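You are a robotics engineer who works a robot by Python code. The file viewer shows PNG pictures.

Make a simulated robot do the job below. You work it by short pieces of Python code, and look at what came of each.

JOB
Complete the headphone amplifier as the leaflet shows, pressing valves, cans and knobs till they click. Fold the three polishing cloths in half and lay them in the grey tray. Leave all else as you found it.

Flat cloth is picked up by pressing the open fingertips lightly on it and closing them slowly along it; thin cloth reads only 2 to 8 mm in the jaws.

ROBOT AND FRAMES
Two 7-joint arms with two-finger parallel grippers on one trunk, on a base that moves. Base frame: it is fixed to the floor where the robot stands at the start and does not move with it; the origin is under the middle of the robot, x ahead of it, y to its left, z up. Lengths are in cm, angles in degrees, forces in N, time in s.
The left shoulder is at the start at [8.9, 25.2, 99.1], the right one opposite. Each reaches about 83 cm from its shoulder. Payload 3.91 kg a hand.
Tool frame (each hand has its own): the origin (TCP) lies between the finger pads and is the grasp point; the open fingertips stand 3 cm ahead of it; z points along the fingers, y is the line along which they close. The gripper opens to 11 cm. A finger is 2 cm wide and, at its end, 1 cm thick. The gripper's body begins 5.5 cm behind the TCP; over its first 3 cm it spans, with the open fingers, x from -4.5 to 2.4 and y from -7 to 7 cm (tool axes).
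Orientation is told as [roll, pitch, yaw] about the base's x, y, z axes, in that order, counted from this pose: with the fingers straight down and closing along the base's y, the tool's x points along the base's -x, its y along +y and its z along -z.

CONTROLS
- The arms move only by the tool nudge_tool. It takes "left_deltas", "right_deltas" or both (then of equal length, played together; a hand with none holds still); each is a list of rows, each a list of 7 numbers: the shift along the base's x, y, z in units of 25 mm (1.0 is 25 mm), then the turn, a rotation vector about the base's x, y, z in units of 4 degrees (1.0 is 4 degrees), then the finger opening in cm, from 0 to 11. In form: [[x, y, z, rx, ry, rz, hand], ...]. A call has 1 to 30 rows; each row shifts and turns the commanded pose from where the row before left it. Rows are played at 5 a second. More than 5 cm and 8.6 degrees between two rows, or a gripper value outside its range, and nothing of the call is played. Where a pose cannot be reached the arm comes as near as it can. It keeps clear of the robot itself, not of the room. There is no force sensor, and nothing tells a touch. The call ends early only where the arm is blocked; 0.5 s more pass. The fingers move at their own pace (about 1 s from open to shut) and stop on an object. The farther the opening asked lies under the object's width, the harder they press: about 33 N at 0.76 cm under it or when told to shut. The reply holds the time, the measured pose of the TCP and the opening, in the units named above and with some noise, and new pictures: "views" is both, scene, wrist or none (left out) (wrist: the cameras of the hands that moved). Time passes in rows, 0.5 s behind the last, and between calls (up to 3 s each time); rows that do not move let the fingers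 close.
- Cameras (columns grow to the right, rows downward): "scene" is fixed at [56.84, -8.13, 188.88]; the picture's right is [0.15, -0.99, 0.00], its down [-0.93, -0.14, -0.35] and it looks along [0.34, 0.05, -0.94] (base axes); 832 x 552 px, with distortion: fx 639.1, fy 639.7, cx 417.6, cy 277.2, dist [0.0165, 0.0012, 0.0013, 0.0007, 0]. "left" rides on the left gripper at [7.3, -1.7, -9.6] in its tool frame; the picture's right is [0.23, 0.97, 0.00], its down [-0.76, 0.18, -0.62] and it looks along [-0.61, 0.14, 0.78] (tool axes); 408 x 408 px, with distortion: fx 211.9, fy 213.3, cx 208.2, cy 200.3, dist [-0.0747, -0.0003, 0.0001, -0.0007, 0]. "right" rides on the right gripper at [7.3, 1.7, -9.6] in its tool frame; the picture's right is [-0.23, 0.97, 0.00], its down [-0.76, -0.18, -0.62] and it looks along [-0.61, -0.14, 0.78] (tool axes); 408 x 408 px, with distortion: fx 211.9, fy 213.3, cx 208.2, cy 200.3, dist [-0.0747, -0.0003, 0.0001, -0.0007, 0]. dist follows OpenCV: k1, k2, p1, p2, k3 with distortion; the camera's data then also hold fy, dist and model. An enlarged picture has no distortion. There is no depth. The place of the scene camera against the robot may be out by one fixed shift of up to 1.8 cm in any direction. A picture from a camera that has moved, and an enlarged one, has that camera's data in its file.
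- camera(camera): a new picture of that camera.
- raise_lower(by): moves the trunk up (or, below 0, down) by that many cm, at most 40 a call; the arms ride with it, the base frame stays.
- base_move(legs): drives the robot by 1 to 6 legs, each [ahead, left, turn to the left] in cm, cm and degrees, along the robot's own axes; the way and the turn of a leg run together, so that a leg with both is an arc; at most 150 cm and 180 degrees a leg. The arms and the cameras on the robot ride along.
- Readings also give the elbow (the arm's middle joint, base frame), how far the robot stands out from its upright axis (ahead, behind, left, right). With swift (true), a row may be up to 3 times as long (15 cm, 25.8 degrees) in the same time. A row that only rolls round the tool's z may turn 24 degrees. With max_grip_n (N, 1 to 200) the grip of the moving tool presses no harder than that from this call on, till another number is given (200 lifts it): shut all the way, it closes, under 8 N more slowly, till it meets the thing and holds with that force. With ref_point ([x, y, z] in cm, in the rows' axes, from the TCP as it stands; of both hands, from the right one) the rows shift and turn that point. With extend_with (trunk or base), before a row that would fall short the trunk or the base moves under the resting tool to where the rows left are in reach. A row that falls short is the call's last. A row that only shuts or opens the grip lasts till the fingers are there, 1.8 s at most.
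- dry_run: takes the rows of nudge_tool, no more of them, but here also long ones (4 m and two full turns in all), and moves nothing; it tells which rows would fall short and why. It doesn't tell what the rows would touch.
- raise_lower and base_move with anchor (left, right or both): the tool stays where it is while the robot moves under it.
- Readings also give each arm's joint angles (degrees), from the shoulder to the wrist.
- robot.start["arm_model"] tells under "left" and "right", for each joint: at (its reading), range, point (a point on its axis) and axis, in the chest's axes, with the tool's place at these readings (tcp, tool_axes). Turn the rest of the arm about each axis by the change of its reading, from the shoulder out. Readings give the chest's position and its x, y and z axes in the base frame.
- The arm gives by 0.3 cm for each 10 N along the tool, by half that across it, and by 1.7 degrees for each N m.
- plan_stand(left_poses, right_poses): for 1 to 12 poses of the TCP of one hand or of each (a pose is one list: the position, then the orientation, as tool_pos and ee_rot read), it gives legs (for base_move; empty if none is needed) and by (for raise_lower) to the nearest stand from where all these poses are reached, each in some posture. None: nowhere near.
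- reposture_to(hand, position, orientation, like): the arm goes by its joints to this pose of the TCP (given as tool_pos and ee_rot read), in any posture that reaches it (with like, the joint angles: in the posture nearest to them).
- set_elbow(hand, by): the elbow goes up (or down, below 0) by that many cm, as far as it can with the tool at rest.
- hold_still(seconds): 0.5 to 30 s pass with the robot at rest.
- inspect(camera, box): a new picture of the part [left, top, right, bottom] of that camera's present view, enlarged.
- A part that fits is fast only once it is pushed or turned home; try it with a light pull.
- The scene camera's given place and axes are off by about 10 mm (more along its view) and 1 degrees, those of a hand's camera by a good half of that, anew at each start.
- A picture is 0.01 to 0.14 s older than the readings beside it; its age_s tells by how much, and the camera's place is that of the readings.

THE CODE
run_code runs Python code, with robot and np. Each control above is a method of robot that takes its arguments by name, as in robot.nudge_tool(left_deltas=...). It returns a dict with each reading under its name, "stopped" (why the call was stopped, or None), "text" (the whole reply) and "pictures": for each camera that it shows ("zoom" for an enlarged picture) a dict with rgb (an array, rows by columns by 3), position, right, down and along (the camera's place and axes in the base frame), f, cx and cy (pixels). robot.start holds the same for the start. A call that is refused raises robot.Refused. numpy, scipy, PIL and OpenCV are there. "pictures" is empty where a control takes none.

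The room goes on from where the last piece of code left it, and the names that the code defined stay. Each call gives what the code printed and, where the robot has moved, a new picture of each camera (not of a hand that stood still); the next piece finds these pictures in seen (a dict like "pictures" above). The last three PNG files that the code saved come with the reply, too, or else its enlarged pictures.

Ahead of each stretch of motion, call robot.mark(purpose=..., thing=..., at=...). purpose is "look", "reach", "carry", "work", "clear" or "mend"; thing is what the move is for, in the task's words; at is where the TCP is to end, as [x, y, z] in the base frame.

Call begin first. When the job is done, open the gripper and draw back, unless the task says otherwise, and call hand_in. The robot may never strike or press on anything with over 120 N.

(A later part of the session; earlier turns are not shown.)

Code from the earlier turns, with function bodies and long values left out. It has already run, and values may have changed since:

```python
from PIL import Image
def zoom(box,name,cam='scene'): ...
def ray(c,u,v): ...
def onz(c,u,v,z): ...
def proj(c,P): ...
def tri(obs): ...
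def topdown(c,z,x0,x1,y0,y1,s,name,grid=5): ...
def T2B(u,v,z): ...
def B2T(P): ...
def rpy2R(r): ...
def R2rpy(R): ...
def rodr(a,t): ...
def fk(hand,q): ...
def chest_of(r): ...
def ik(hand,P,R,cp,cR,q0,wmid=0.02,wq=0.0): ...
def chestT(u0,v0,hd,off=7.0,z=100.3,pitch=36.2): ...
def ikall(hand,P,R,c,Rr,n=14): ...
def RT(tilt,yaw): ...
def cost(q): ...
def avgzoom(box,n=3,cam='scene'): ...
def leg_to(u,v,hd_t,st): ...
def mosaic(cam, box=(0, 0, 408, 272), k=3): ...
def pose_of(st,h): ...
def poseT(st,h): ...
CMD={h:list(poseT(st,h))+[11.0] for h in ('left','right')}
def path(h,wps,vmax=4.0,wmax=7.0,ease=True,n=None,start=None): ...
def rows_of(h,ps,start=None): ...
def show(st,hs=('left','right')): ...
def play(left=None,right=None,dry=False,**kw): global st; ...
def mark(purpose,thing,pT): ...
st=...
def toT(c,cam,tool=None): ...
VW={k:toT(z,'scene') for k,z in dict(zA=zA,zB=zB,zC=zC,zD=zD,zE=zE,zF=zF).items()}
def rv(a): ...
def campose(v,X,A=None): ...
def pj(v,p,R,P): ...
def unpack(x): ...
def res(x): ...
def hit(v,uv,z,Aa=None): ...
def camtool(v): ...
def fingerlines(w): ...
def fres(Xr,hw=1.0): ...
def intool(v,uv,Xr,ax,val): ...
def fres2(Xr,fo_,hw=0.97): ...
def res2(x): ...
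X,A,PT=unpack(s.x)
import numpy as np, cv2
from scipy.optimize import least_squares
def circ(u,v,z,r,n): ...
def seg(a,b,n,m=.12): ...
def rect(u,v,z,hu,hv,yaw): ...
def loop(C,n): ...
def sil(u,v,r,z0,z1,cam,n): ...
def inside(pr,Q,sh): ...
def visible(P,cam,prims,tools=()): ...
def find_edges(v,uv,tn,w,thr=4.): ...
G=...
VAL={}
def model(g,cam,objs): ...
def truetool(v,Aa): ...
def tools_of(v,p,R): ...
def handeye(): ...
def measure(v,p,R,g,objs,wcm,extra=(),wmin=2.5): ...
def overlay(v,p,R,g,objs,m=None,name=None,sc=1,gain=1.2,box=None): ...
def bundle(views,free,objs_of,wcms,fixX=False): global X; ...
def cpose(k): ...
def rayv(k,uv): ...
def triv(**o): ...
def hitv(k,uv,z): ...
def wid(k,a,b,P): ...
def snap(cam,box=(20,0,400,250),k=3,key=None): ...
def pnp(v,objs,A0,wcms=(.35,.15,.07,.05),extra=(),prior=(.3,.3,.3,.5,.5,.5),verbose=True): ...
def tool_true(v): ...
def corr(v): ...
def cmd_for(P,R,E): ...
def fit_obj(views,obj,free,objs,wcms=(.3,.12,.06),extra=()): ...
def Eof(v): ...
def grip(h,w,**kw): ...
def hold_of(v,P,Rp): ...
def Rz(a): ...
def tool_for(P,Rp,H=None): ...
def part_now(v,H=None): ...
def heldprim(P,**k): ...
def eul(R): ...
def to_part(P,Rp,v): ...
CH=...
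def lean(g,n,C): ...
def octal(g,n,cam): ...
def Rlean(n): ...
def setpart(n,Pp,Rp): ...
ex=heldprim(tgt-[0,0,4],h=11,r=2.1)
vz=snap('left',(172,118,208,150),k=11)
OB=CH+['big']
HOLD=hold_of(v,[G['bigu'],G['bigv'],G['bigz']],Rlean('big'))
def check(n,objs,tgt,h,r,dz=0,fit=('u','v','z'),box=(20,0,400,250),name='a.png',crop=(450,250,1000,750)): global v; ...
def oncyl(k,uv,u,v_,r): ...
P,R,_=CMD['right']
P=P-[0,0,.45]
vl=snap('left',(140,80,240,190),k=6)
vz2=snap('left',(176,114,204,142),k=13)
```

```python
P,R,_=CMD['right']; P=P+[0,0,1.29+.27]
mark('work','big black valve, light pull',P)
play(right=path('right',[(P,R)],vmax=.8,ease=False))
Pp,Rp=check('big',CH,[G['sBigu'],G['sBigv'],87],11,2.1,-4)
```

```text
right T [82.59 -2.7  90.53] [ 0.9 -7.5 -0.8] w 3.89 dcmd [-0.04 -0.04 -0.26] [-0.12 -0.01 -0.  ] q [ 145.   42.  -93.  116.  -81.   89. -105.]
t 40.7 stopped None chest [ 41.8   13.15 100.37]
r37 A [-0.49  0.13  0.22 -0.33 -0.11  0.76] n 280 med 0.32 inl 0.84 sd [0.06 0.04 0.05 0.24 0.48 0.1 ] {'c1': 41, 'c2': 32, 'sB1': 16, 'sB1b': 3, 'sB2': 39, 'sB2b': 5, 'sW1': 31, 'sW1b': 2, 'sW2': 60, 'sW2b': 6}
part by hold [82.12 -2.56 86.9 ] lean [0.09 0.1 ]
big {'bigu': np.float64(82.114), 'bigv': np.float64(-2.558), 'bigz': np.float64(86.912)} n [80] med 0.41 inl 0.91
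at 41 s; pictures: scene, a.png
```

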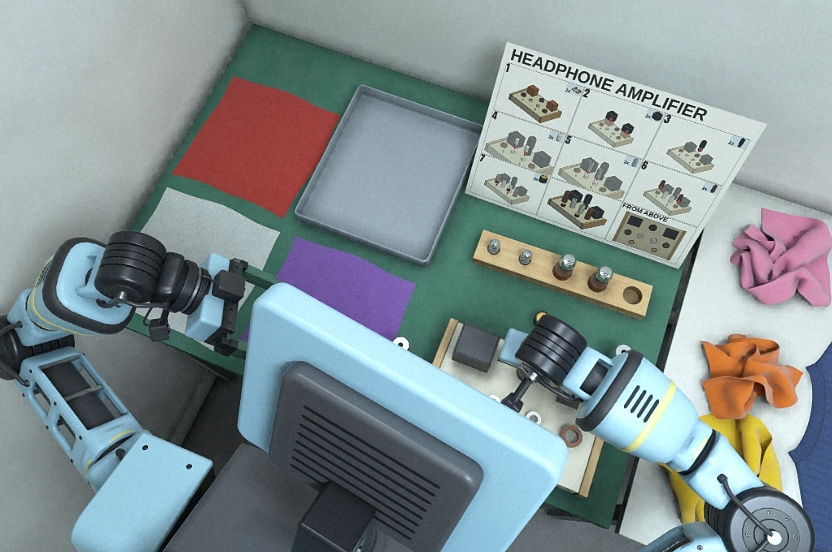

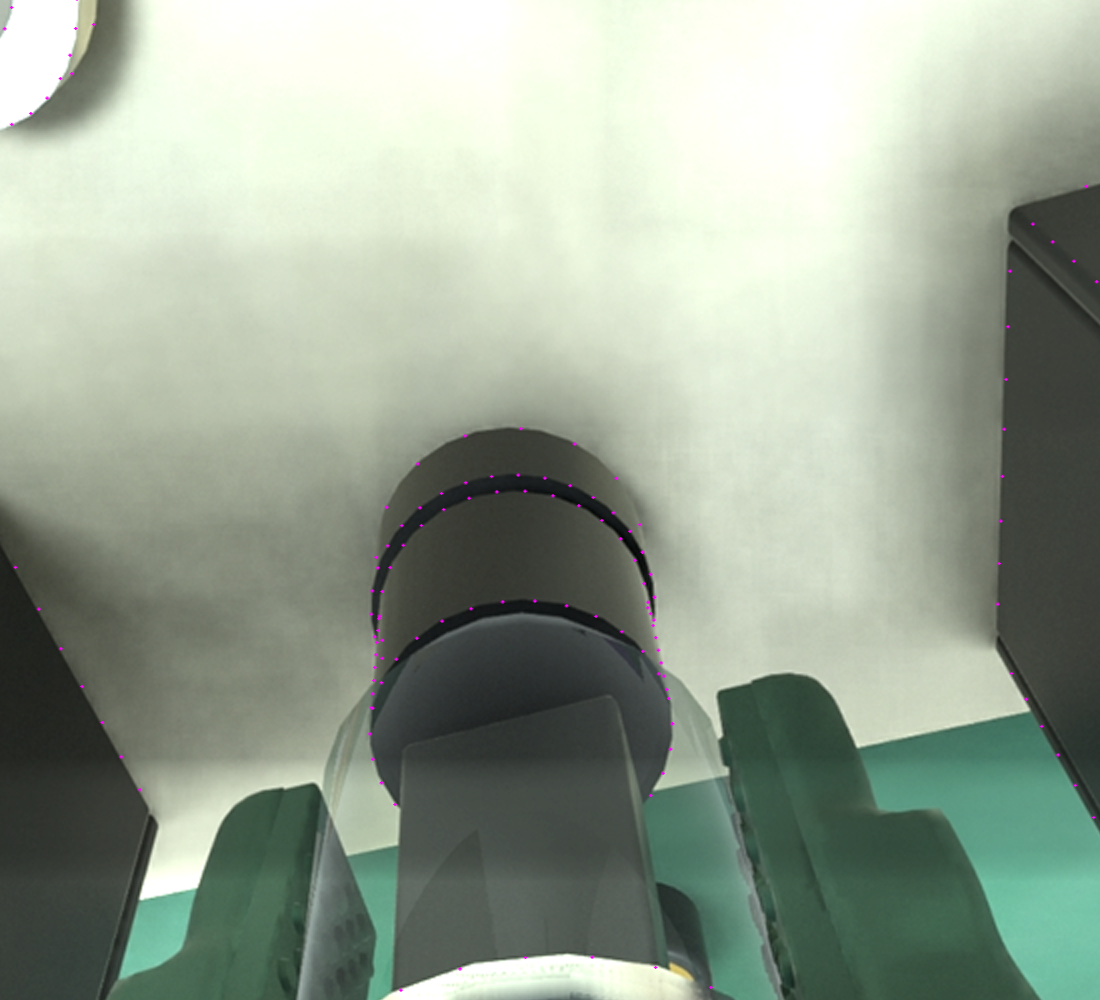

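```python
G.update(bigu=G['sBigu'],bigv=G['sBigv'],biga=.01,bigb=.01)
CH=CH+['big']
p0,R0c,_=CMD['right']
mark('clear','big black valve',p0+[4,0,3])
play(right=[[p0-[0,0,.27],R0c,5.6]])
Erk=(np.array([-.72,.15,.33]),rv([-.25,.1,.7]))
P,R=cmd_for([G['sv2u'],G['sv2v'],88.0],RT(8,0),Erk)
mark('reach','small valve',[G['sv2u'],G['sv2v'],84.2])
play(right=path('right',[(p0+[1,0,1.5],None),(p0+[5,0,3],None),(P+[-4,-1.5,4.5],R,4.2),(P+[-.5,0,1.5],R,3.8),(P,R,3.8)]))
OR=['rk','bv1','bv2']
v=snap('right'); pnp(v,OR+['knob2'],[-.72,.2,.33,-.1,.2,.8]); print(tool_true(v)[0],R2rpy(tool_true(v)[1]))
overlay(v,*cpose(v['key']),G,OR,name='a.png')
v2=snap('right',(170,110,250,190),k=6); A[v2['key']]=A[v['key']]; Image.fromarray(cv2.resize(v2['rgb'],None,fx=2,fy=2,interpolation=cv2.INTER_CUBIC)).save('b.png')
```

```text
right T [82.62 -2.73 90.56] [ 0.9 -7.5 -0.8] w 5.61 dcmd [-0.01 -0.06  0.04] [-0.12 -0.01 -0.  ] q [ 144.   42.  -93.  116.  -81.   89. -105.]
t 41.2 stopped None chest [ 41.79  13.16 100.4 ]
right T [102.89   3.67  87.66] [ 0.2 -8.  -0.8] w 3.8 dcmd [-0.   -0.13 -0.01] [-0.05  0.1  -0.07] q [ 136.   12.  -96.   56.  -86.   87. -135.]
t 43.3 stopped None chest [ 41.79  13.16 100.37]
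r38 A [-0.8   0.31  0.34 -0.08  0.04  0.8 ] n 214 med 0.24 inl 0.92 sd [0.06 0.05 0.04 0.25 0.32 0.18] {'bv1': 71, 'bv2': 60, 'knob2': 20, 'knob2s': 1, 'rk': 45}
[102.13   3.98  88.  ] [-0.05 -8.3  -0.06]
at 43 s; pictures: scene, right, a.png, b.png
```

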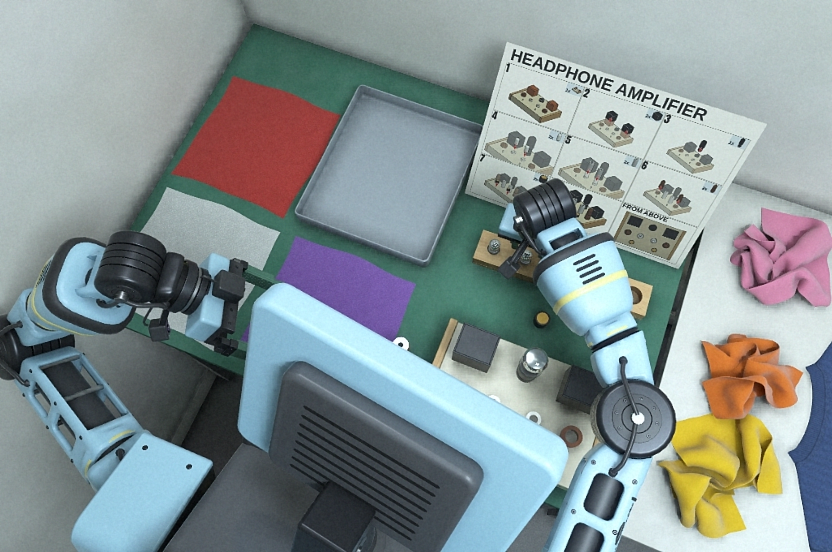

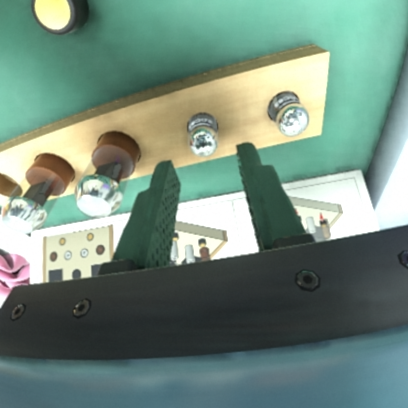

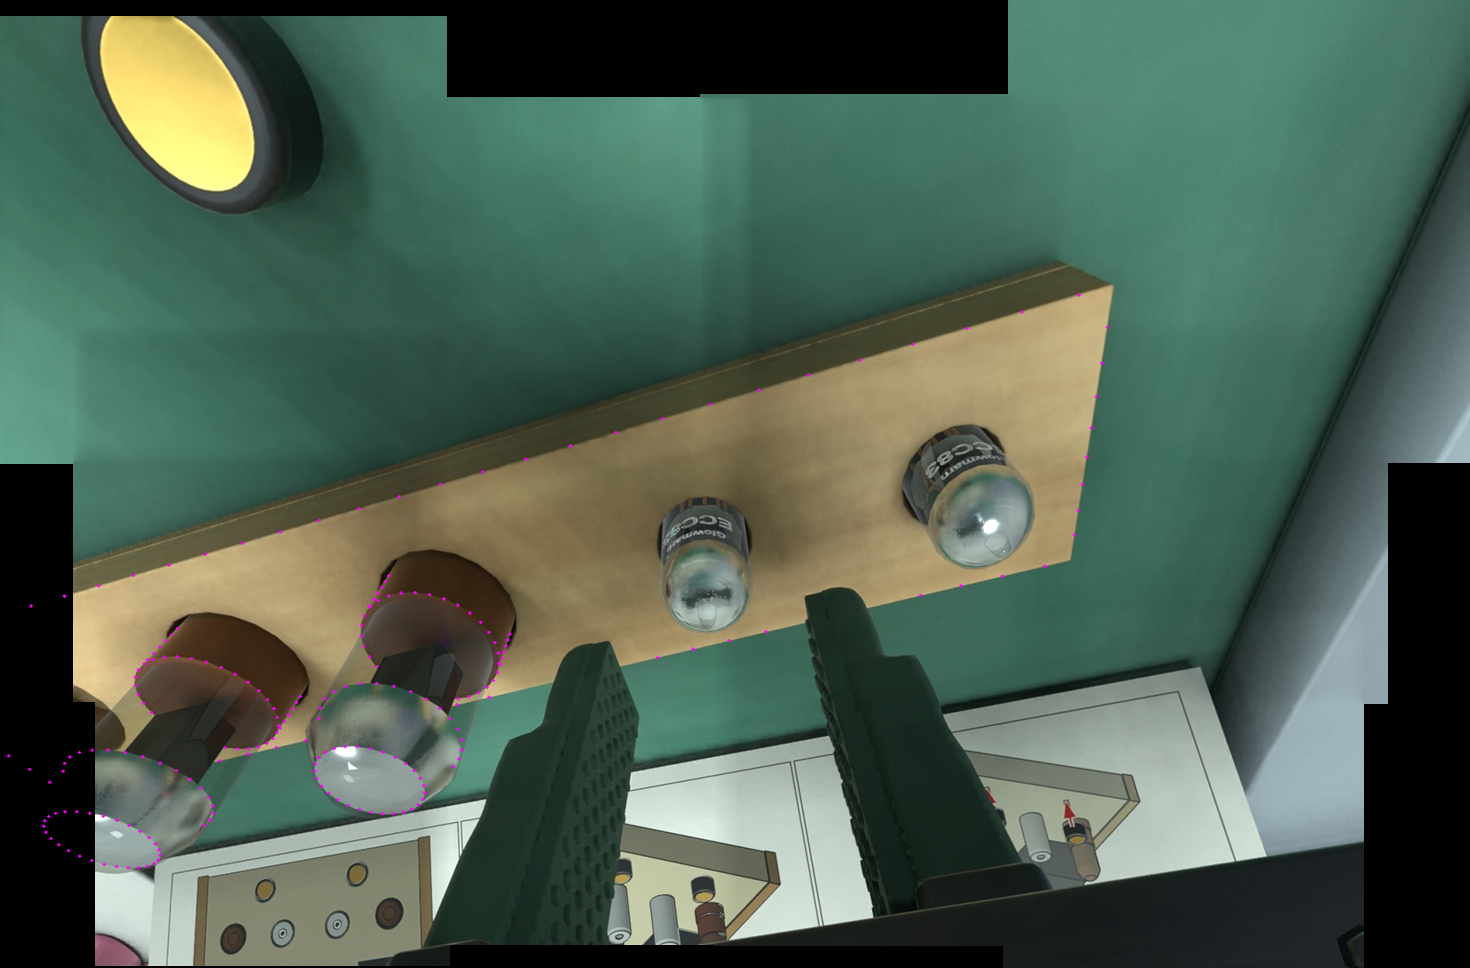

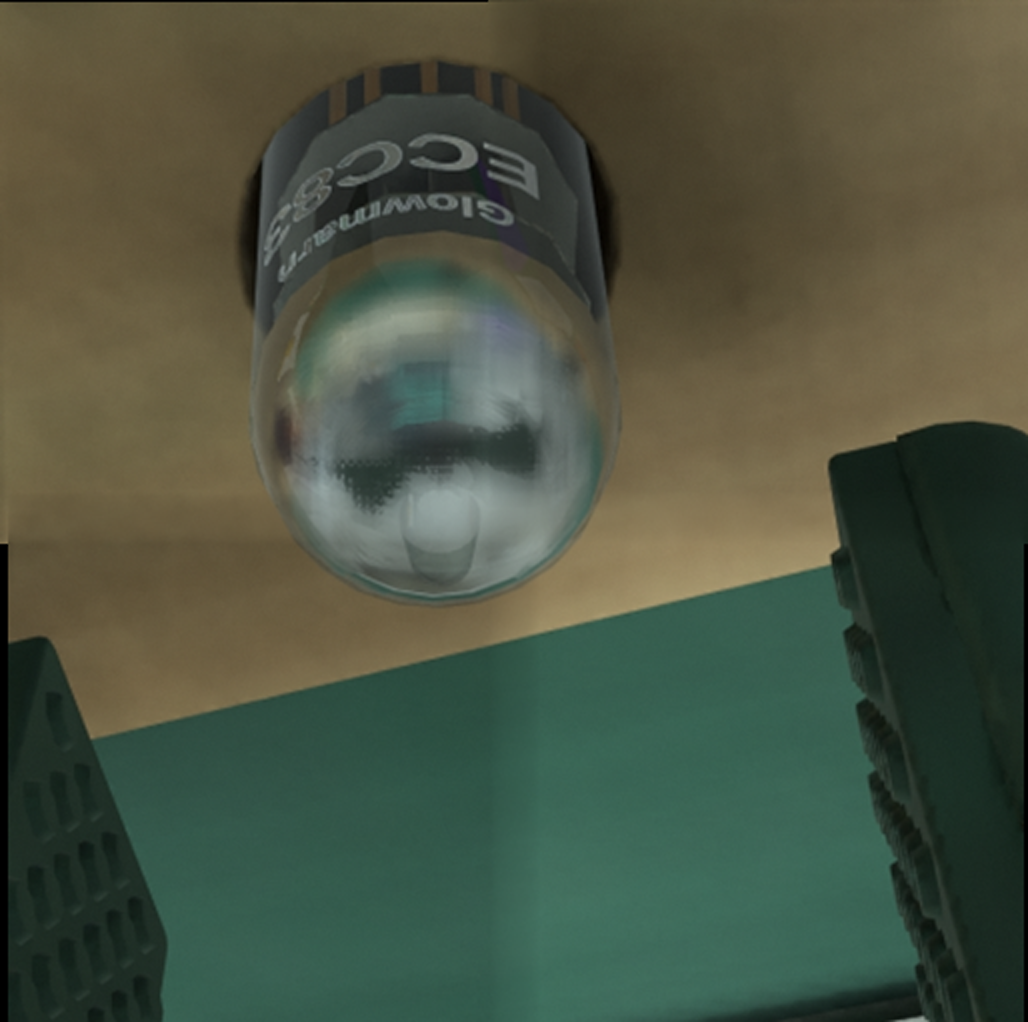

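```python
def small(g,n,cam):
    u,v,z=g[n+'u'],g[n+'v'],g[n+'z']; r=g['Sr']; c=np.array([u,v,z+g['Sdz']]); d=cam-c; D=np.linalg.norm(d); d=d/D
    e1=np.cross(d,[0,0,1.]); e1/=np.linalg.norm(e1); e2=np.cross(e1,d); a=np.linspace(.15,np.pi-.15,20)[:,None]; rs=g['Srs']
    S=c+rs*rs/D*d+rs*np.sqrt(1-rs*rs/D/D)*(np.cos(a)*e1+np.sin(a)*e2); T=-np.sin(a)*e1+np.cos(a)*e2
    C=[(S,T),circ(u,v,z,g['Srg'],28),circ(u,v,z-g['Shb'],g['Srb'],28)]+sil(u,v,r,z-g['Shb']+.2,z,cam,12)
    return lean(g,n,C),[dict(u=u,v=v,r=g['Srg']-.08,z0=z-.0,z1=z+.35),dict(u=u,v=v,r=.7,z0=z,z1=z+.7),dict(u=u,v=v,r=r-.1,z0=z-g['Shb'],z1=z-2.3)]
for n in ('sv1','sv2'): VAL[n]=small; G[n+'z']=82.85; G[n+'a']=.01; G[n+'b']=.01; G[n+'u']-=.07
G.update(Sr=1.05,Srs=1.04,Sdz=0.01,Srg=1.0,Shb=3.4,Srb=1.04)
OS=['rk','sv1','sv2']; vs=['tA','r1v','l1v','r38','r39','r19','l24','r11']
for it in range(2):
    fit_obj(vs,'sv2',['sv2u','sv2v','sv2z','Sr','Srs','Sdz','Srg'],OS,wcms=(.12,.06))
    fit_obj(vs,'sv1',['sv1u','sv1v','sv1z'],OS,wcms=(.12,.06))
overlay(v2,*cpose(v2['key']),G,OS,name='a.png',sc=2); overlay(VW['tA'],*cpose('tA'),G,OS,name='b.png',sc=3,box=(1000,200,2100,800)); overlay(VW['l1v'],*cpose('l1v'),G,OS,name='c.png',sc=3,box=(1250,300,2150,750))
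```

```text
sv2 {'sv2u': np.float64(102.124), 'sv2v': np.float64(3.934), 'sv2z': np.float64(82.686), 'Sr': np.float64(1.038), 'Srs': np.float64(1.027), 'Sdz': np.float64(0.067), 'Srg': np.float64(1.033)} n [56, 52, 48, 53, 51, 21, 52, 51] med 0.62 inl 0.68
sv1 {'sv1u': np.float64(102.014), 'sv1v': np.float64(9.86), 'sv1z': np.float64(82.661)} n [55, 51, 49, 50, 0, 51, 52, 23] med 0.64 inl 0.66
sv2 {'sv2u': np.float64(102.143), 'sv2v': np.float64(3.927), 'sv2z': np.float64(82.621), 'Sr': np.float64(1.038), 'Srs': np.float64(0.988), 'Sdz': np.float64(0.169), 'Srg': np.float64(1.035)} n [54, 52, 51, 51, 52, 21, 51, 51] med 0.55 inl 0.75
sv1 {'sv1u': np.float64(102.023), 'sv1v': np.float64(9.862), 'sv1z': np.float64(82.628)} n [55, 52, 51, 52, 0, 50, 51, 23] med 0.51 inl 0.75
at 43 s; pictures: a.png, b.png, c.png
```

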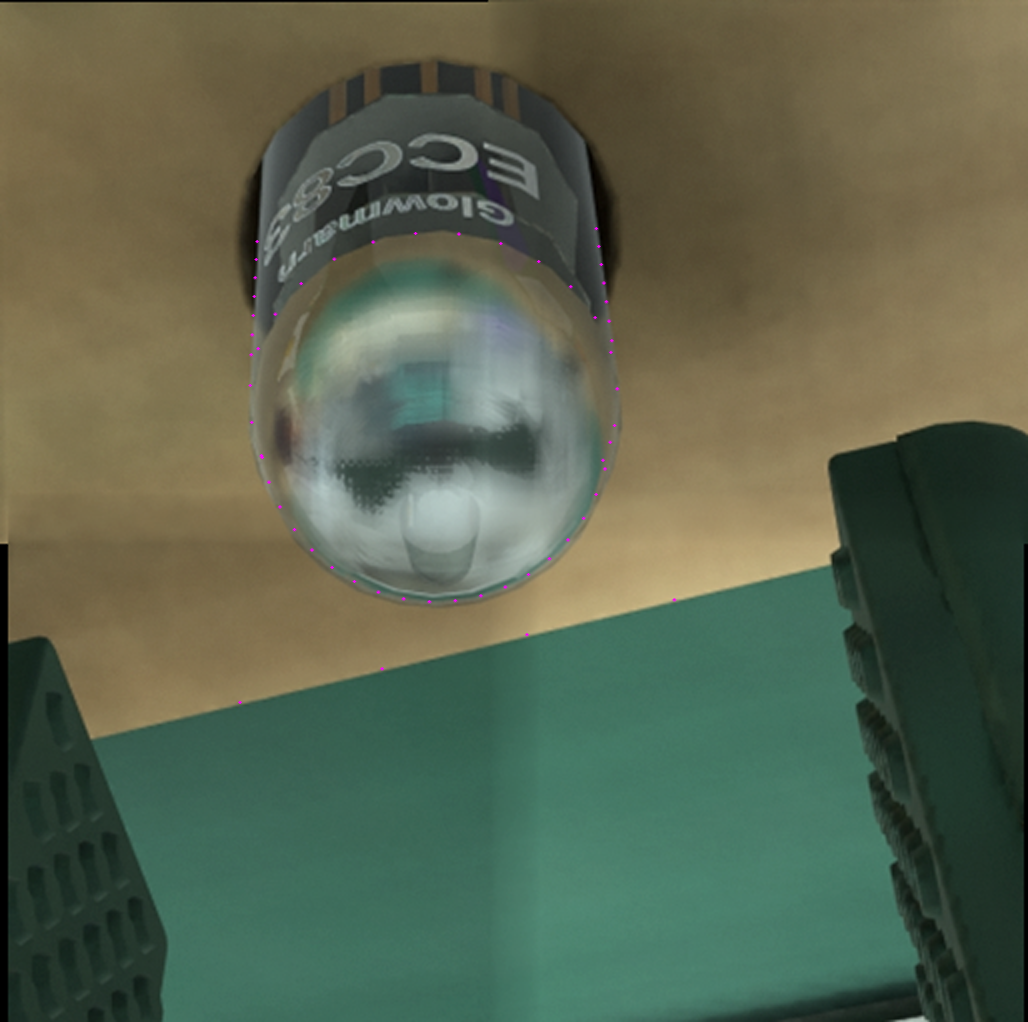

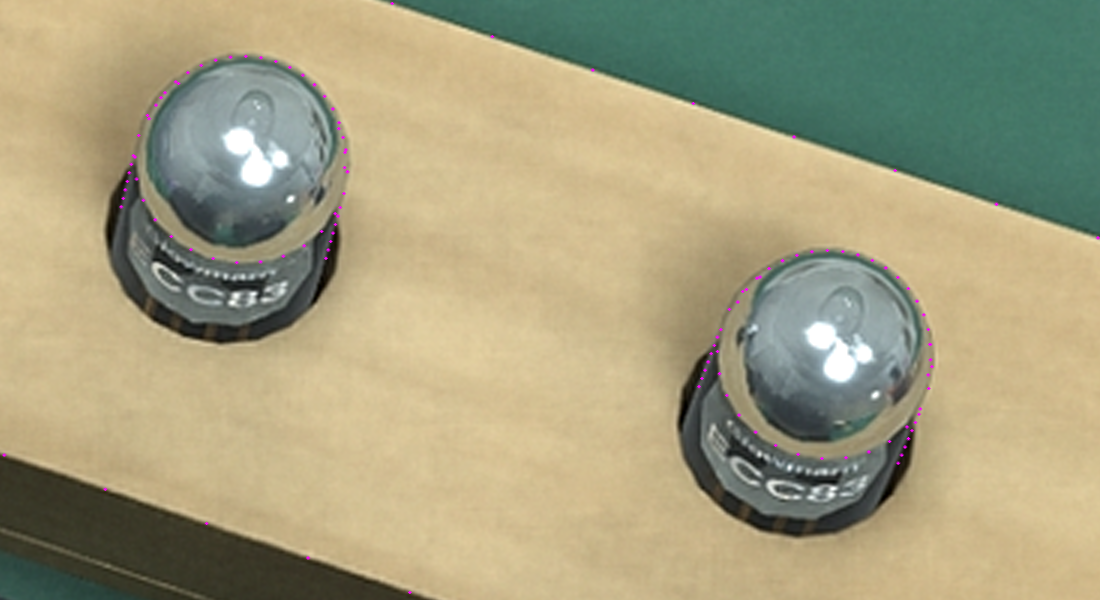

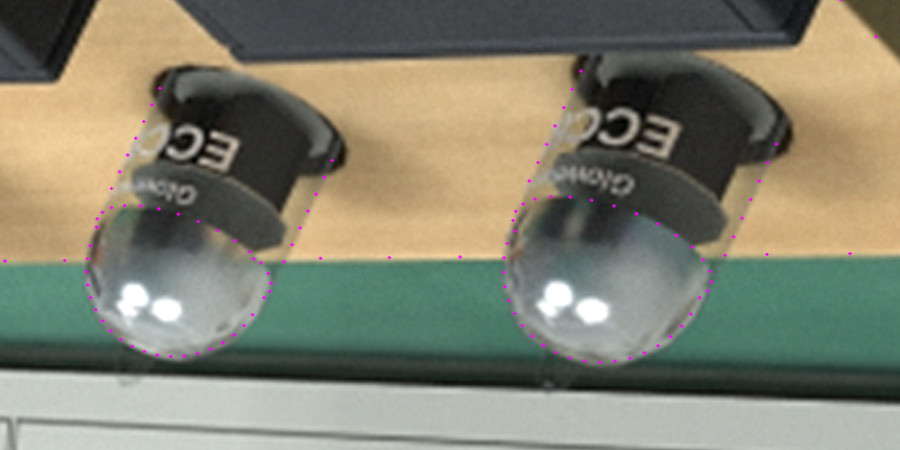

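```python
def pick(n,thing,P_true,R_true,objs,ex,wexp,force=30,via=2.0):
    global v,HOLD
    P,R=cmd_for(P_true,R_true,Eof(v))
    mark('reach',thing,P_true)
    play(right=path('right',[(P+[0,0,via],R),(P,R)],vmax=2.0)+[[P,R,0]],max_grip_n=force)
    v0=v; v=snap('right'); pnp(v,objs,A[v0['key']],wcms=(.15,.08,.06),extra=ex,prior=(.08,.08,.1,.15,.15,.15)); print('tool',tool_true(v)[0])
    return abs(st['right_gripper_width']-wexp)<.25
n='sv2'
ok=pick(n,'small valve',[G[n+'u']-.3,G[n+'v'],84.2],RT(8,0),OR+['sv1'],heldprim([G[n+'u'],G[n+'v'],80],h=4.2,r=1.15),2.08)
print(ok,G[n+'u'],G[n+'v']); fit_obj([v['key']],n,[n+'u',n+'v'],OS,wcms=(.12,.06))
v2=snap('right',(170,110,250,200),k=6); A[v2['key']]=A[v['key']]
overlay(v2,*cpose(v2['key']),G,OS,name='a.png',sc=2,gain=1.5)
```

```text
right T [102.56   3.67  83.8 ] [ 0.6 -7.8 -0.9] w 1.95 dcmd [-0.04 -0.08 -0.07] [ 0.29 -0.   -0.19] q [ 133.   13.  -96.   59.  -87.   83. -133.]
t 44.7 stopped None chest [ 41.79  13.16 100.36]
r40 A [-0.78  0.32  0.37 -0.01  0.08  0.79] n 172 med 0.38 inl 0.91 sd [0.03 0.04 0.03 0.31 0.58 0.25] {'bv1': 54, 'bv2': 22, 'rk': 36, 'sv1': 45}
tool [101.81   3.97  84.18]
True 102.14325011110753 3.927110049126832
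sv2 {'sv2u': np.float64(102.154), 'sv2v': np.float64(3.993)} n [21] med 0.33 inl 0.76
at 45 s; pictures: scene, right, a.png
```

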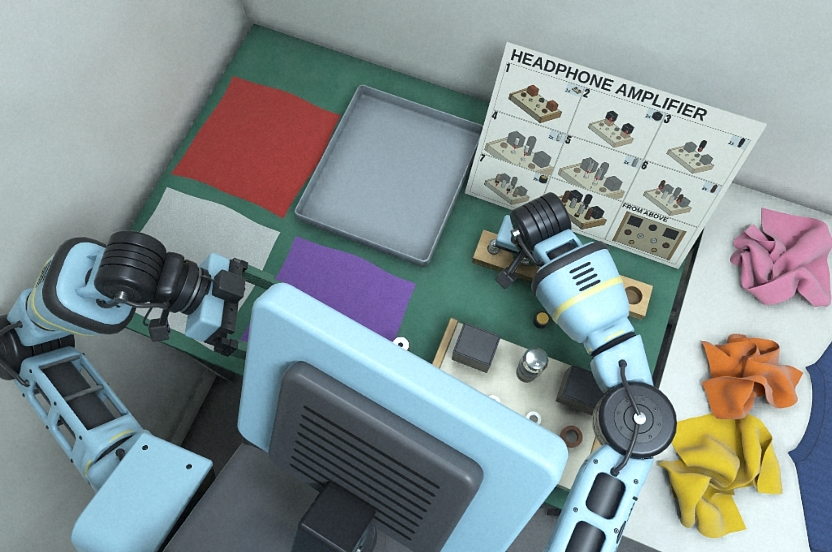

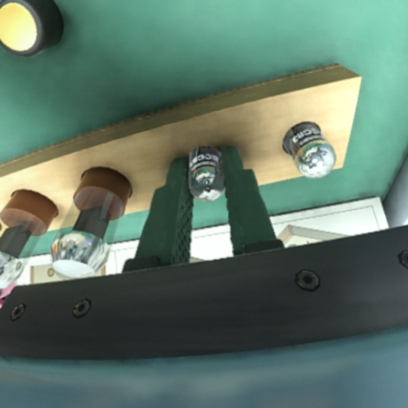

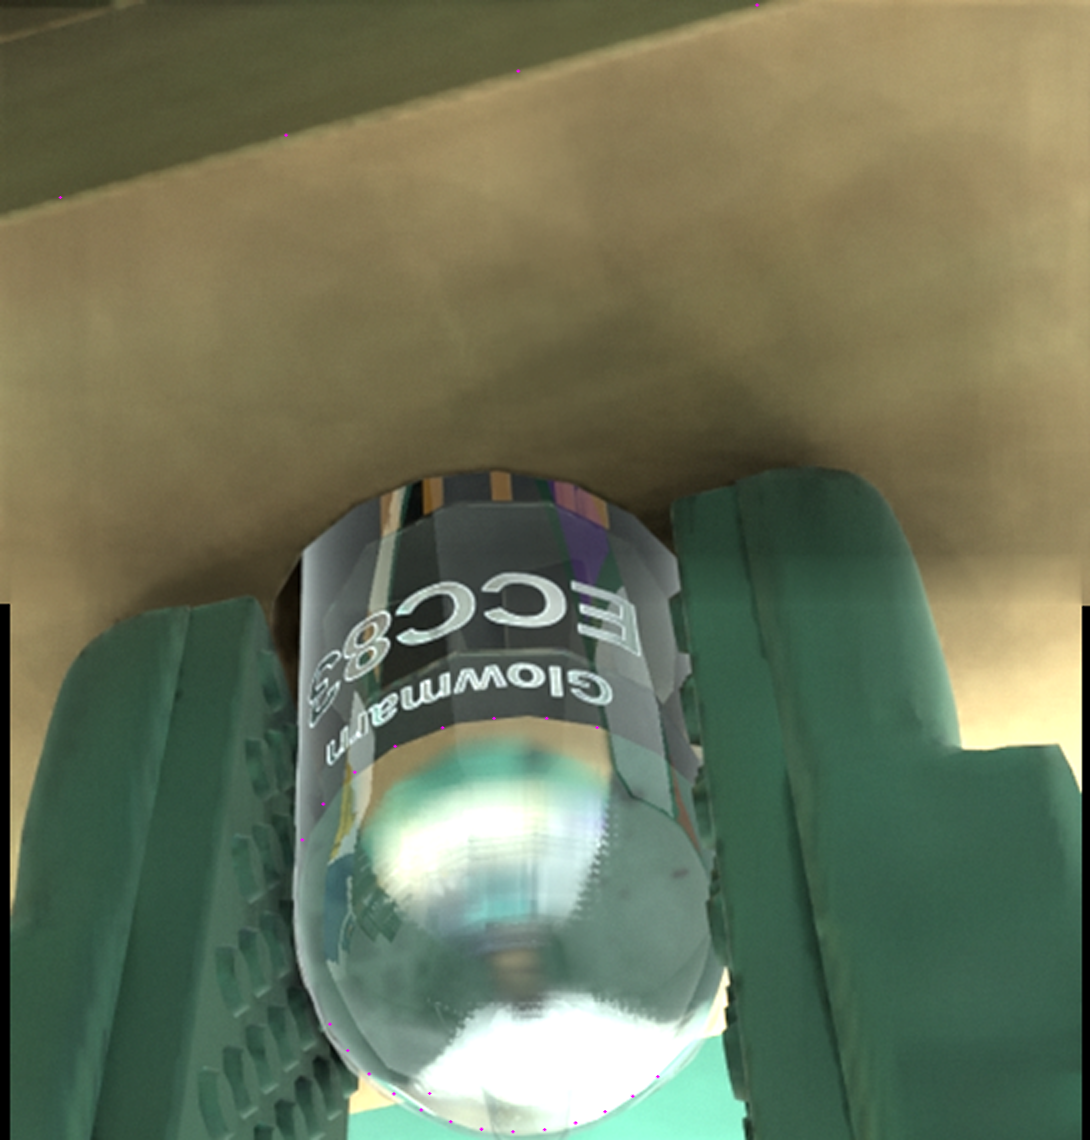

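```python
HOLD=hold_of(v,[G[n+'u'],G[n+'v']-.02,G[n+'z']],Rlean(n)); print(HOLD[0])
Ech=(np.array([-.43,.1,.18]),rv([-.4,-.2,.6]))
tgt=np.array([G['sW2u'],G['sW2v'],89.1]); P,R=cmd_for(*tool_for(tgt,np.eye(3)),Ech); p0=CMD['right'][0]
mark('carry','small valve',P-[0,0,2.1])
a1=path('right',[(p0+[0,0,3.3],None)],vmax=1.7,ease=False)
play(right=a1+path('right',[(p0+[-1,-.5,6.5],None),(np.array([96,-2,94.5]),R),(np.array([88,-8.5,96.7]),R),(np.array([79.5,-9,96.4]),R),(P+[.4,-.6,2.6],R),(P,R)],start=a1[-1],vmax=3.8))
def hover(n,tgt,objs,h,r,dz,lbox,rbox,fit,A0=(-.45,.15,.2,-.4,-.2,.75)):
    global v,vl,vz,v2
    ex=heldprim(np.array(tgt)+[0,0,dz],h=h,r=r)
    v=snap('right'); pnp(v,objs,np.array(A0),extra=ex); Pp,Rp=part_now(v); print('by hold',Pp,np.degrees(Rp[:2,2])); setpart(n,Pp,Rp)
    vl=snap('left',(130,60,240,170),k=6); pnp(vl,objs,A['l12'],extra=ex,prior=(.05,.05,.05,.1,.1,.1))
    c=pj(dict(f=212,cx=208.2,cy=200.3),*campose(vl,np.zeros(6),None),np.array(tgt)+lbox)[0]; c=[208.2,200.3]+(c-[208.2,200.3])*(1-.0747*np.sum(((c-[208.2,200.3])/212)**2))
    vz=snap('left',(int(c[0]-22),int(c[1]-22),int(c[0]+22),int(c[1]+22)),k=8); A[vz['key']]=A[vl['key']]
    v2=snap('right',rbox,k=6); A[v2['key']]=A[v['key']]
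    if fit: fit_obj([v['key'],v2['key'],vl['key'],vz['key']],n,fit,objs+[n],wcms=(.12,.06,.05))
    overlay(v2,*cpose(v2['key']),G,objs+[n],name='a.png',sc=2,gain=1.3); overlay(vz,*cpose(vz['key']),G,objs+[n],name='b.png',sc=2,gain=1.2)
hover(n,tgt,CH,5.6,1.15,-4.1,[0,0,-3],(165,95,245,205),None); print(tgt)
```

```text
[-0.12 -0.01  1.59]
right T [75.24 -6.16 90.4 ] [ 0.9 -7.8 -0.8] w 1.95 dcmd [-0.   -0.11 -0.08] [0.07 0.14 0.02] q [148.  52. -93. 132. -78.  90. -98.]
t 47.9 stopped None chest [ 41.82  13.17 100.28]
r42 A [-0.37  0.11  0.21 -0.43 -0.22  0.75] n 349 med 0.18 inl 0.95 sd [0.05 0.04 0.03 0.22 0.44 0.13] {'big': 17, 'c1': 29, 'c2': 23, 'p1': 14, 'p2': 14, 'sB1': 60, 'sB1b': 7, 'sB2': 58, 'sB2b': 8, 'sBig': 9, 'sBigb': 3, 'sW1': 60, 'sW1b': 5, 'sW2': 22, 'sW2b': 4}
by hold [75.25 -6.09 89.06] [-0.28  0.08]
l43 A [ 0.43 -0.08  0.02  0.18 -0.21  0.02] n 478 med 0.26 inl 0.90 sd [0.18 0.16 0.18 0.18 0.31 0.21] {'big': 56, 'c1': 60, 'c2': 45, 'p1': 10, 'p2': 11, 'sB1': 58, 'sB1b': 8, 'sB2': 32, 'sB2b': 5, 'sBig': 10, 'sBigb': 3, 'sW1': 60, 'sW1b': 6, 'sW2': 60, 'sW2b': 7}
[75.15 -5.95 89.1 ]
at 48 s; pictures: scene, right, a.png, b.png
```

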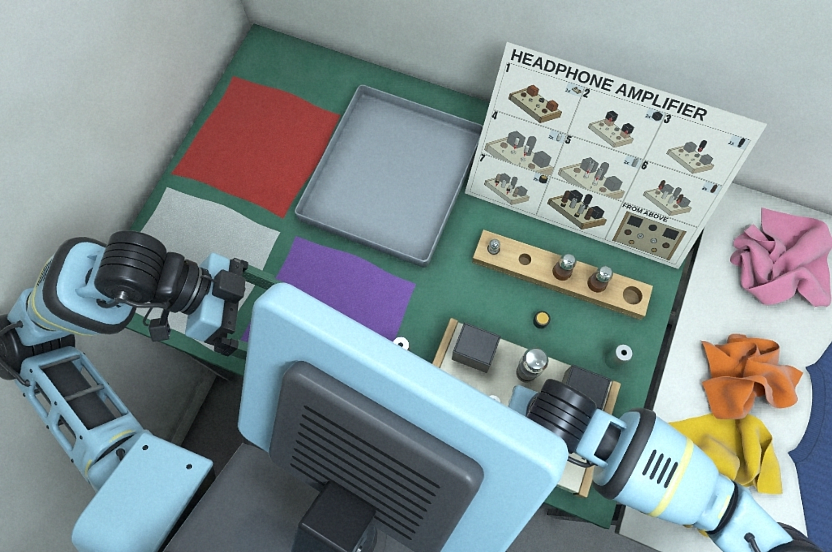

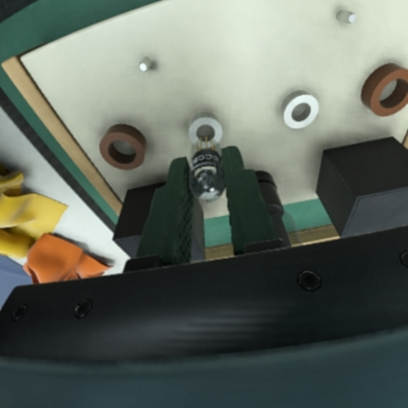

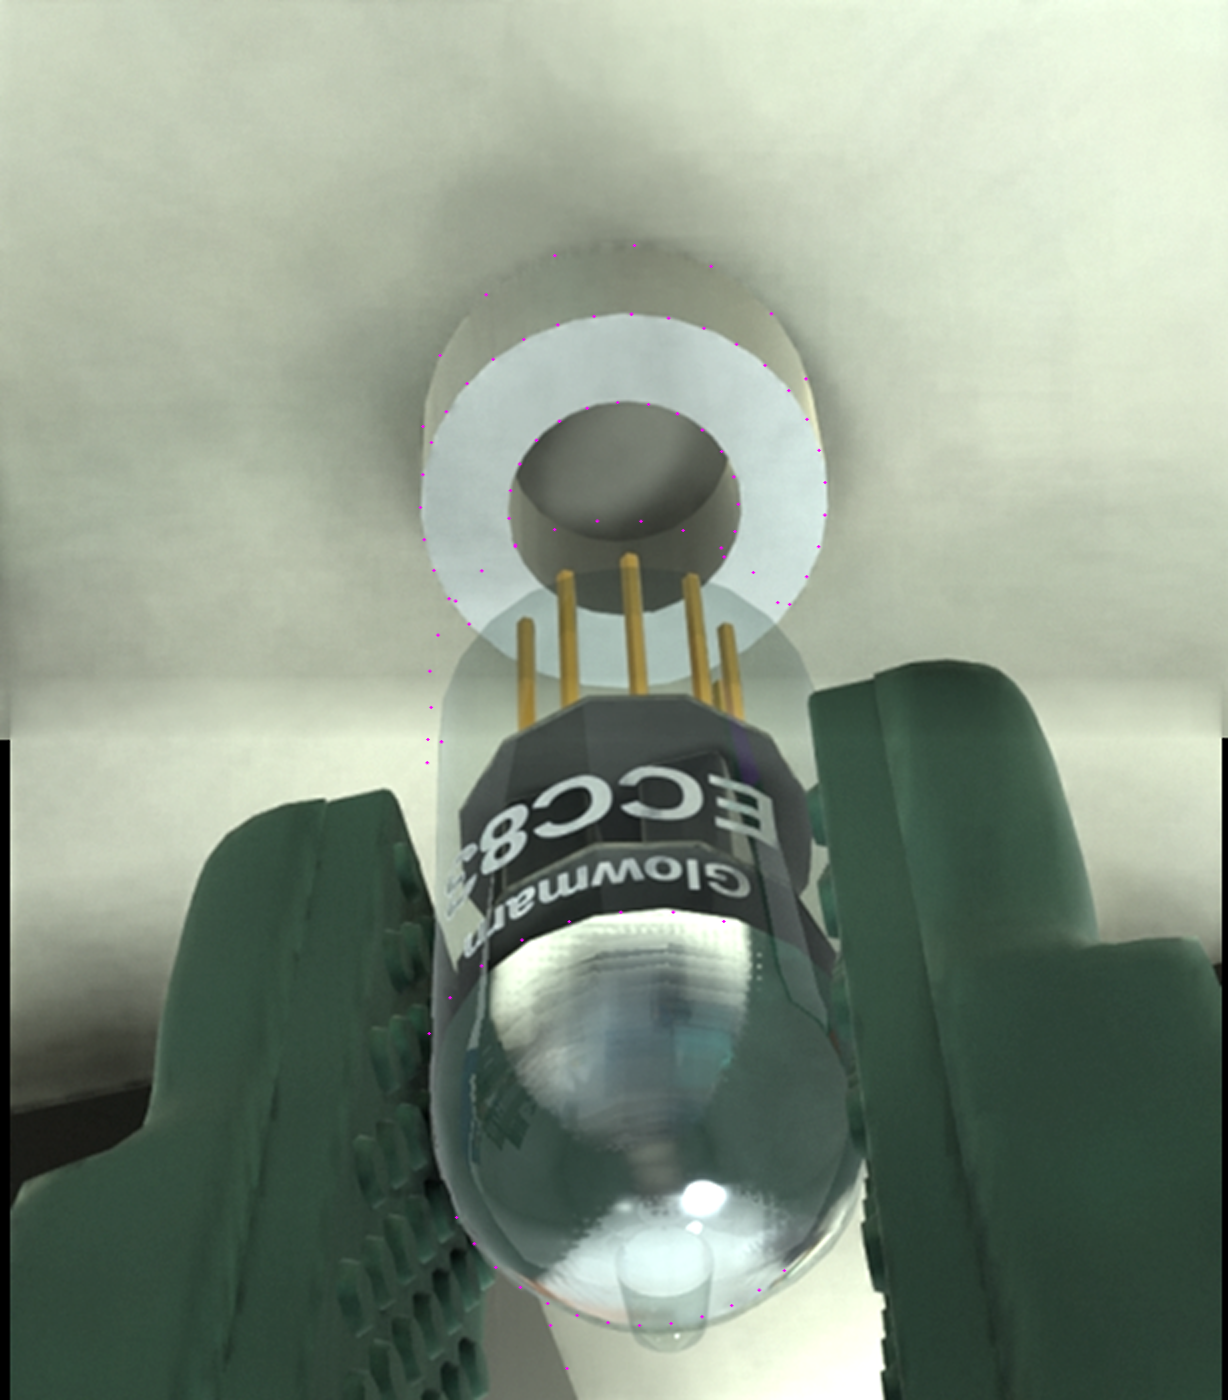

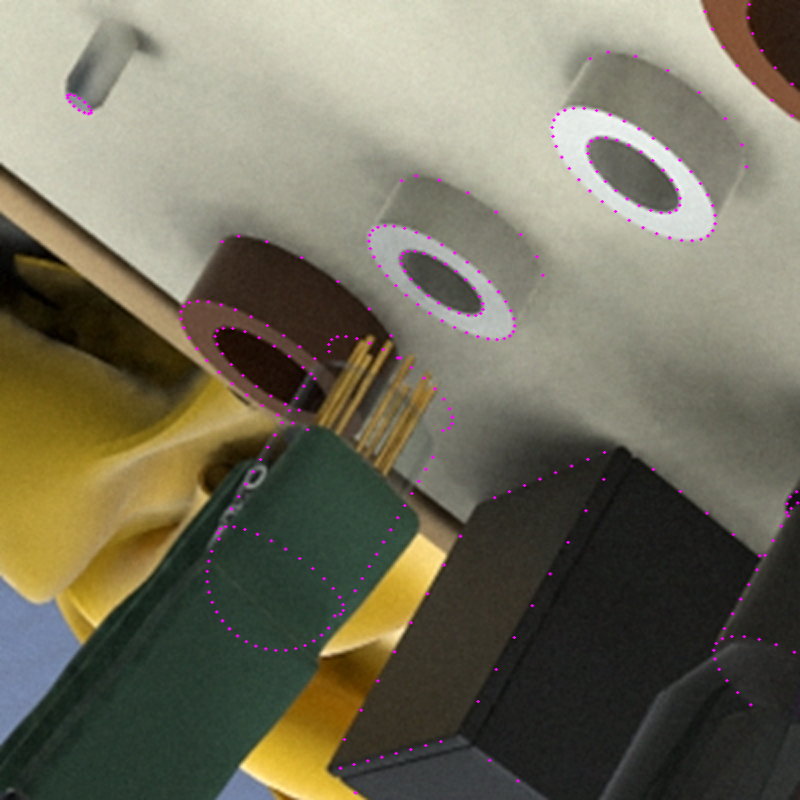

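```python
def pinfit(kr,tipsR,kl,tipsL,c0,fixr=None):
    tipsR=(np.array(tipsR,float)-.5)/2; tipsL=(np.array(tipsL,float)-.5)/2
    def f(x):
        a=np.radians(x[4]+x[5]*np.arange(-4,5)); Q=x[:3]+x[3]*np.stack([np.cos(a),np.sin(a),0*a],1)
        uR=pj(VW[kr],*cpose(kr),Q); uL=pj(VW[kl],*cpose(kl),Q)
        dR=uR[None]-tipsR[:,None]; dL=uL[None]-tipsL[:,None]
        iR=np.linalg.norm(dR,axis=2).argmin(1); iL=np.linalg.norm(dL,axis=2).argmin(1)
        return np.r_[dR[np.arange(len(iR)),iR].ravel(),dL[np.arange(len(iL)),iL].ravel(),(x[5]-40)/2]
    s=least_squares(f,np.r_[c0,.59,168,40.]); print(s.x.round(3),s.fun); return s.x
x=pinfit(v2['key'],[(526,624),(566,577),(629,560),(692,581),(726,630)],vz['key'],[(369,340),(387,345),(410,360),(429,378)],[75.25,-6.09,85.3])
hh=hitv(v2['key'],np.array([(632,568)])[0]/2,0)
print(G['sv2u'],G['sv2v'],G['sv2z'])
print(oncyl(v2['key'],np.array([632,568])/2,x[0],x[1],1.0))
```

```text
[ 75.2   -6.01  85.43   0.58 163.16  37.04] [-0.08  0.46 -0.38 -0.06  0.52 -0.24  0.17 -0.14 -0.19  0.33  0.01 -0.01  0.55  0.2   0.23 -0.23 -1.09 -0.76 -1.48]
75.24746511252347 -6.090990569344715 89.06298839186462
(array([74.23, -5.76, 86.24]), np.True_, np.float64(0.08096925154603618))
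at 48 s; pictures: none, as the robot has not moved
```

```python
G['Shb']=2.82; G['Srb']=1.0
ax=np.array([G[n+'u']-.01,G[n+'v']+.02,G[n+'z']])-x[:3]; Lp=np.linalg.norm(ax); ax/=Lp
Rl=rv([-np.degrees(ax[1]),np.degrees(ax[0]),0]); HOLD=hold_of(v,x[:3]+ax*Lp,Rl); print(HOLD[0],np.degrees(ax[:2]),Lp)
tgt=np.array([G['sW2u'],G['sW2v'],83.6+Lp]); P,R=to_part(tgt,np.eye(3),v)
mark('work','small valve',P-[0,0,.5])
play(right=path('right',[(P+[0,0,.9],R),(P,R)],vmax=.7))
Pp,Rp=check(n,CH,tgt,5.6,1.15,-4,fit=('z',),crop=(520,330,920,780)); print('tips',Pp-Rp[:,2]*Lp)
vl=snap('left',(130,60,240,170),k=6); pnp(vl,CH,A['l12'],extra=heldprim(tgt-[0,0,4],h=5.6,r=1.15),prior=(.05,.05,.05,.1,.1,.1))
vz=snap('left',(150,92,186,128),k=10); A[vz['key']]=A[vl['key']]; overlay(vz,*cpose(vz['key']),G,CH+[n],name='b.png',sc=2)
```

```text
[-0.11  0.01  1.59] [ 0.65 -0.93] 3.637576314923534
right T [75.05 -5.98 88.81] [-0.2 -8.9 -0.7] w 1.95 dcmd [-0.08 -0.07  0.16] [-0.09 -0.3  -0.04] q [146.  51. -94. 134. -82.  89. -96.]
t 49.1 stopped None chest [ 41.78  13.18 100.29]
r46 A [-0.38  0.11  0.25 -0.38 -0.2   0.78] n 291 med 0.17 inl 0.97 sd [0.04 0.04 0.03 0.25 0.41 0.15] {'big': 14, 'c1': 20, 'c2': 18, 'p1': 11, 'p2': 14, 'sB1': 37, 'sB1b': 7, 'sB2': 59, 'sB2b': 7, 'sBig': 9, 'sBigb': 3, 'sW1': 60, 'sW1b': 4, 'sW2': 14, 'sW2b': 5}
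part by hold [75.08 -5.92 87.52] lean [-0.39  0.12]
sv2 {'sv2z': np.float64(87.527)} n [30] med 0.98 inl 0.50
tips [75.11 -5.93 83.89]
l47 A [ 0.41 -0.08  0.03  0.18 -0.22  0.02] n 442 med 0.25 inl 0.89 sd [0.18 0.15 0.18 0.19 0.31 0.21] {'big': 61, 'c1': 60, 'c2': 45, 'p1': 12, 'p2': 11, 'sB1': 58, 'sB1b': 7, 'sB2': 32, 'sB2b': 5, 'sBig': 10, 'sBigb': 3, 'sW1': 60, 'sW1b': 7, 'sW2': 18, 'sW2b': 6}
at 49 s; pictures: scene, right, a.png, b.png
```

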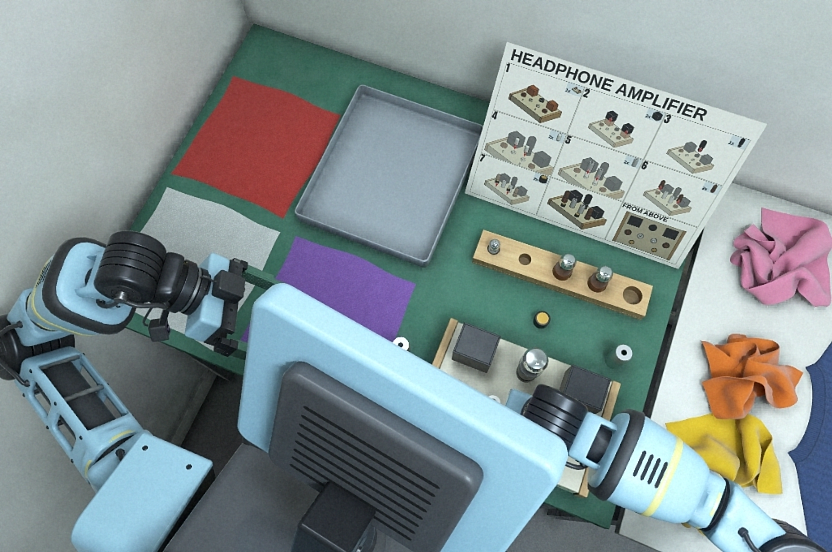

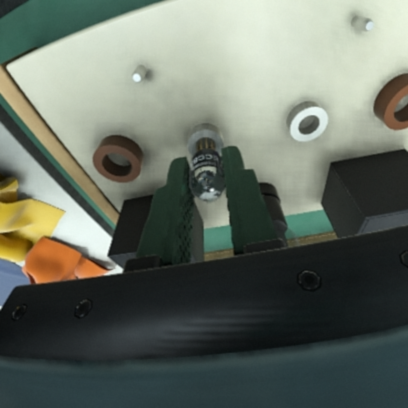

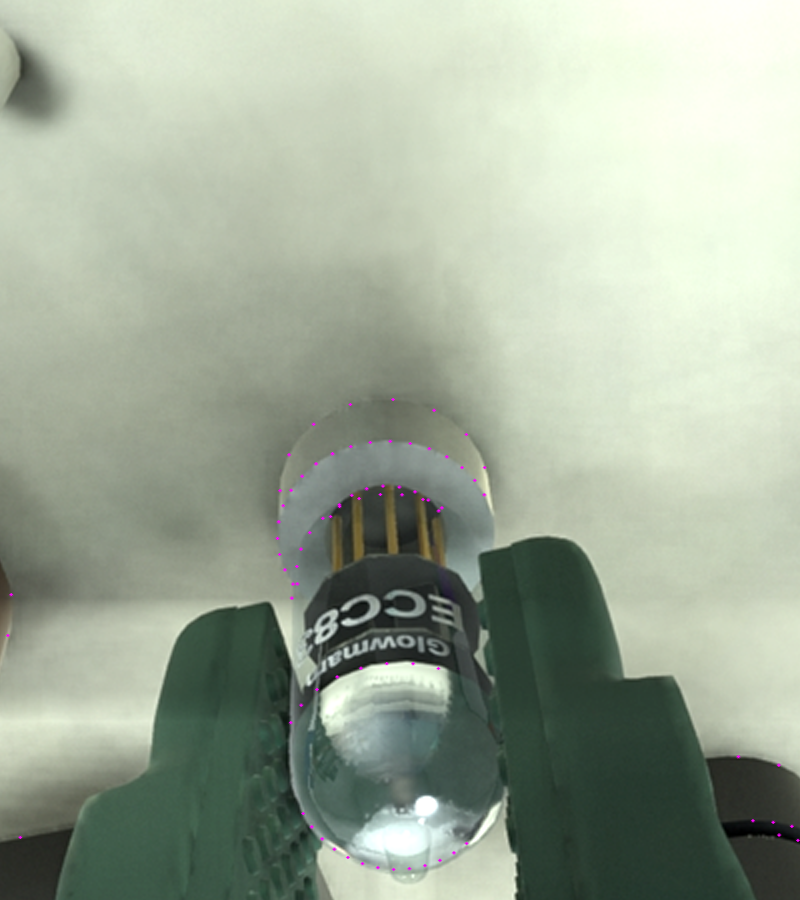

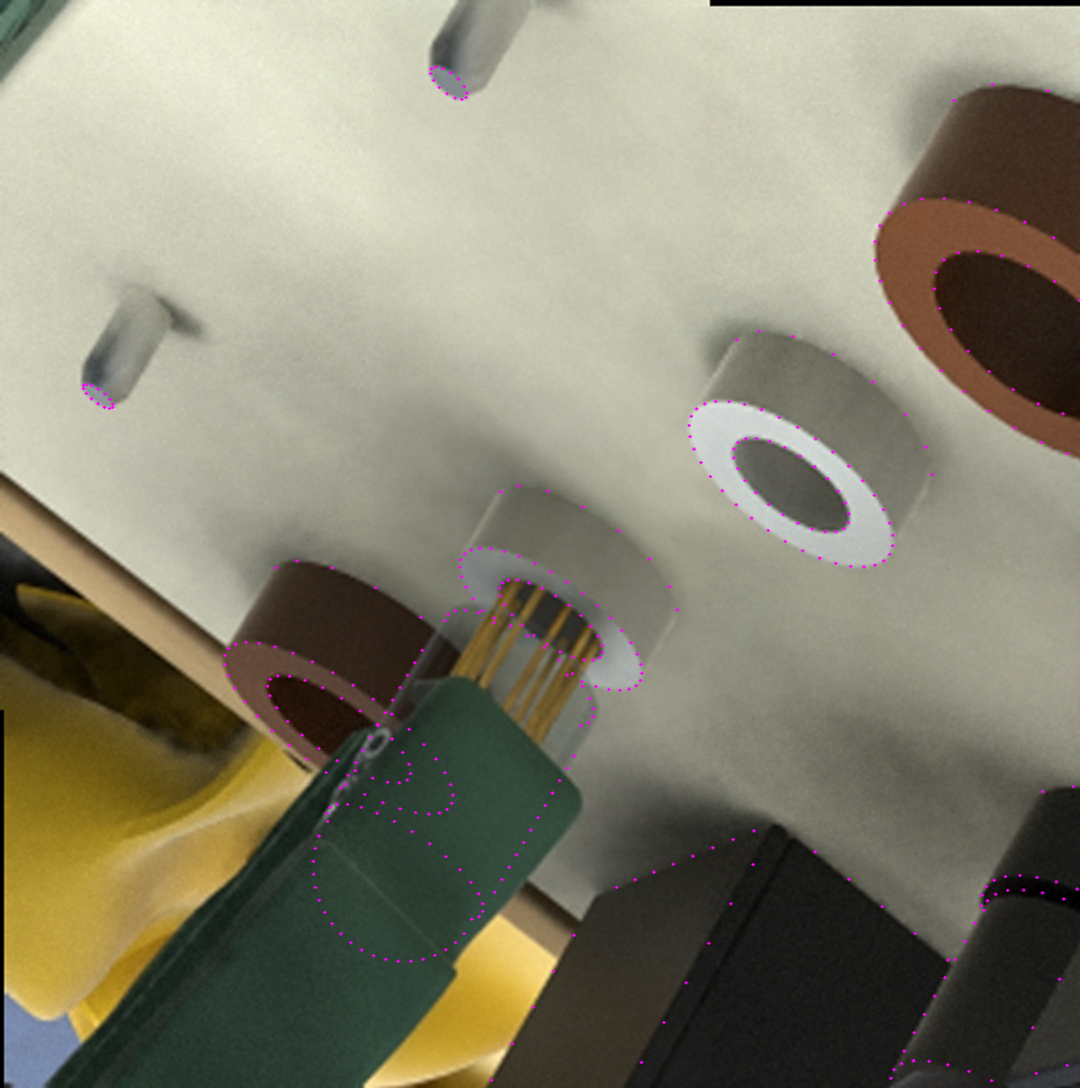

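```python
P,R,_=CMD['right']; P=P+[.05,0,-1.4]
mark('work','small valve',P+[0,0,.9])
play(right=path('right',[(P,R)],vmax=.4,ease=False))
Pp,Rp=check(n,CH,tgt-[0,0,.5],5.6,1.15,-4,fit=('z',),crop=(520,330,920,780)); print('tips',Pp-Rp[:,2]*Lp)
vz=snap('left',(150,92,186,128),k=10); A[vz['key']]=A[vl['key']]; Image.fromarray(cv2.resize(vz['rgb'],None,fx=2,fy=2,interpolation=cv2.INTER_CUBIC)).save('b.png')
```

```text
right T [75.06 -5.97 88.29] [-0.3 -9.1 -0.7] w 1.95 dcmd [-0.12 -0.06  1.04] [-0.19 -0.5  -0.06] q [145.  51. -94. 134. -83.  89. -96.]
t 50.1 stopped None chest [ 41.66  13.17 100.32]
r49 A [-0.36  0.12  0.27 -0.36 -0.18  0.78] n 270 med 0.19 inl 0.96 sd [0.04 0.04 0.03 0.25 0.42 0.15] {'big': 10, 'c1': 19, 'c2': 16, 'p1': 9, 'p2': 14, 'sB1': 30, 'sB1b': 7, 'sB2': 59, 'sB2b': 7, 'sBig': 8, 'sBigb': 3, 'sW1': 60, 'sW1b': 5, 'sW2': 9, 'sW2b': 4}
part by hold [75.08 -5.92 87.01] lean [-0.56  0.19]
sv2 {'sv2z': np.float64(87.003)} n [35] med 1.25 inl 0.40
tips [75.12 -5.93 83.38]
at 50 s; pictures: scene, right, a.png, b.png
```

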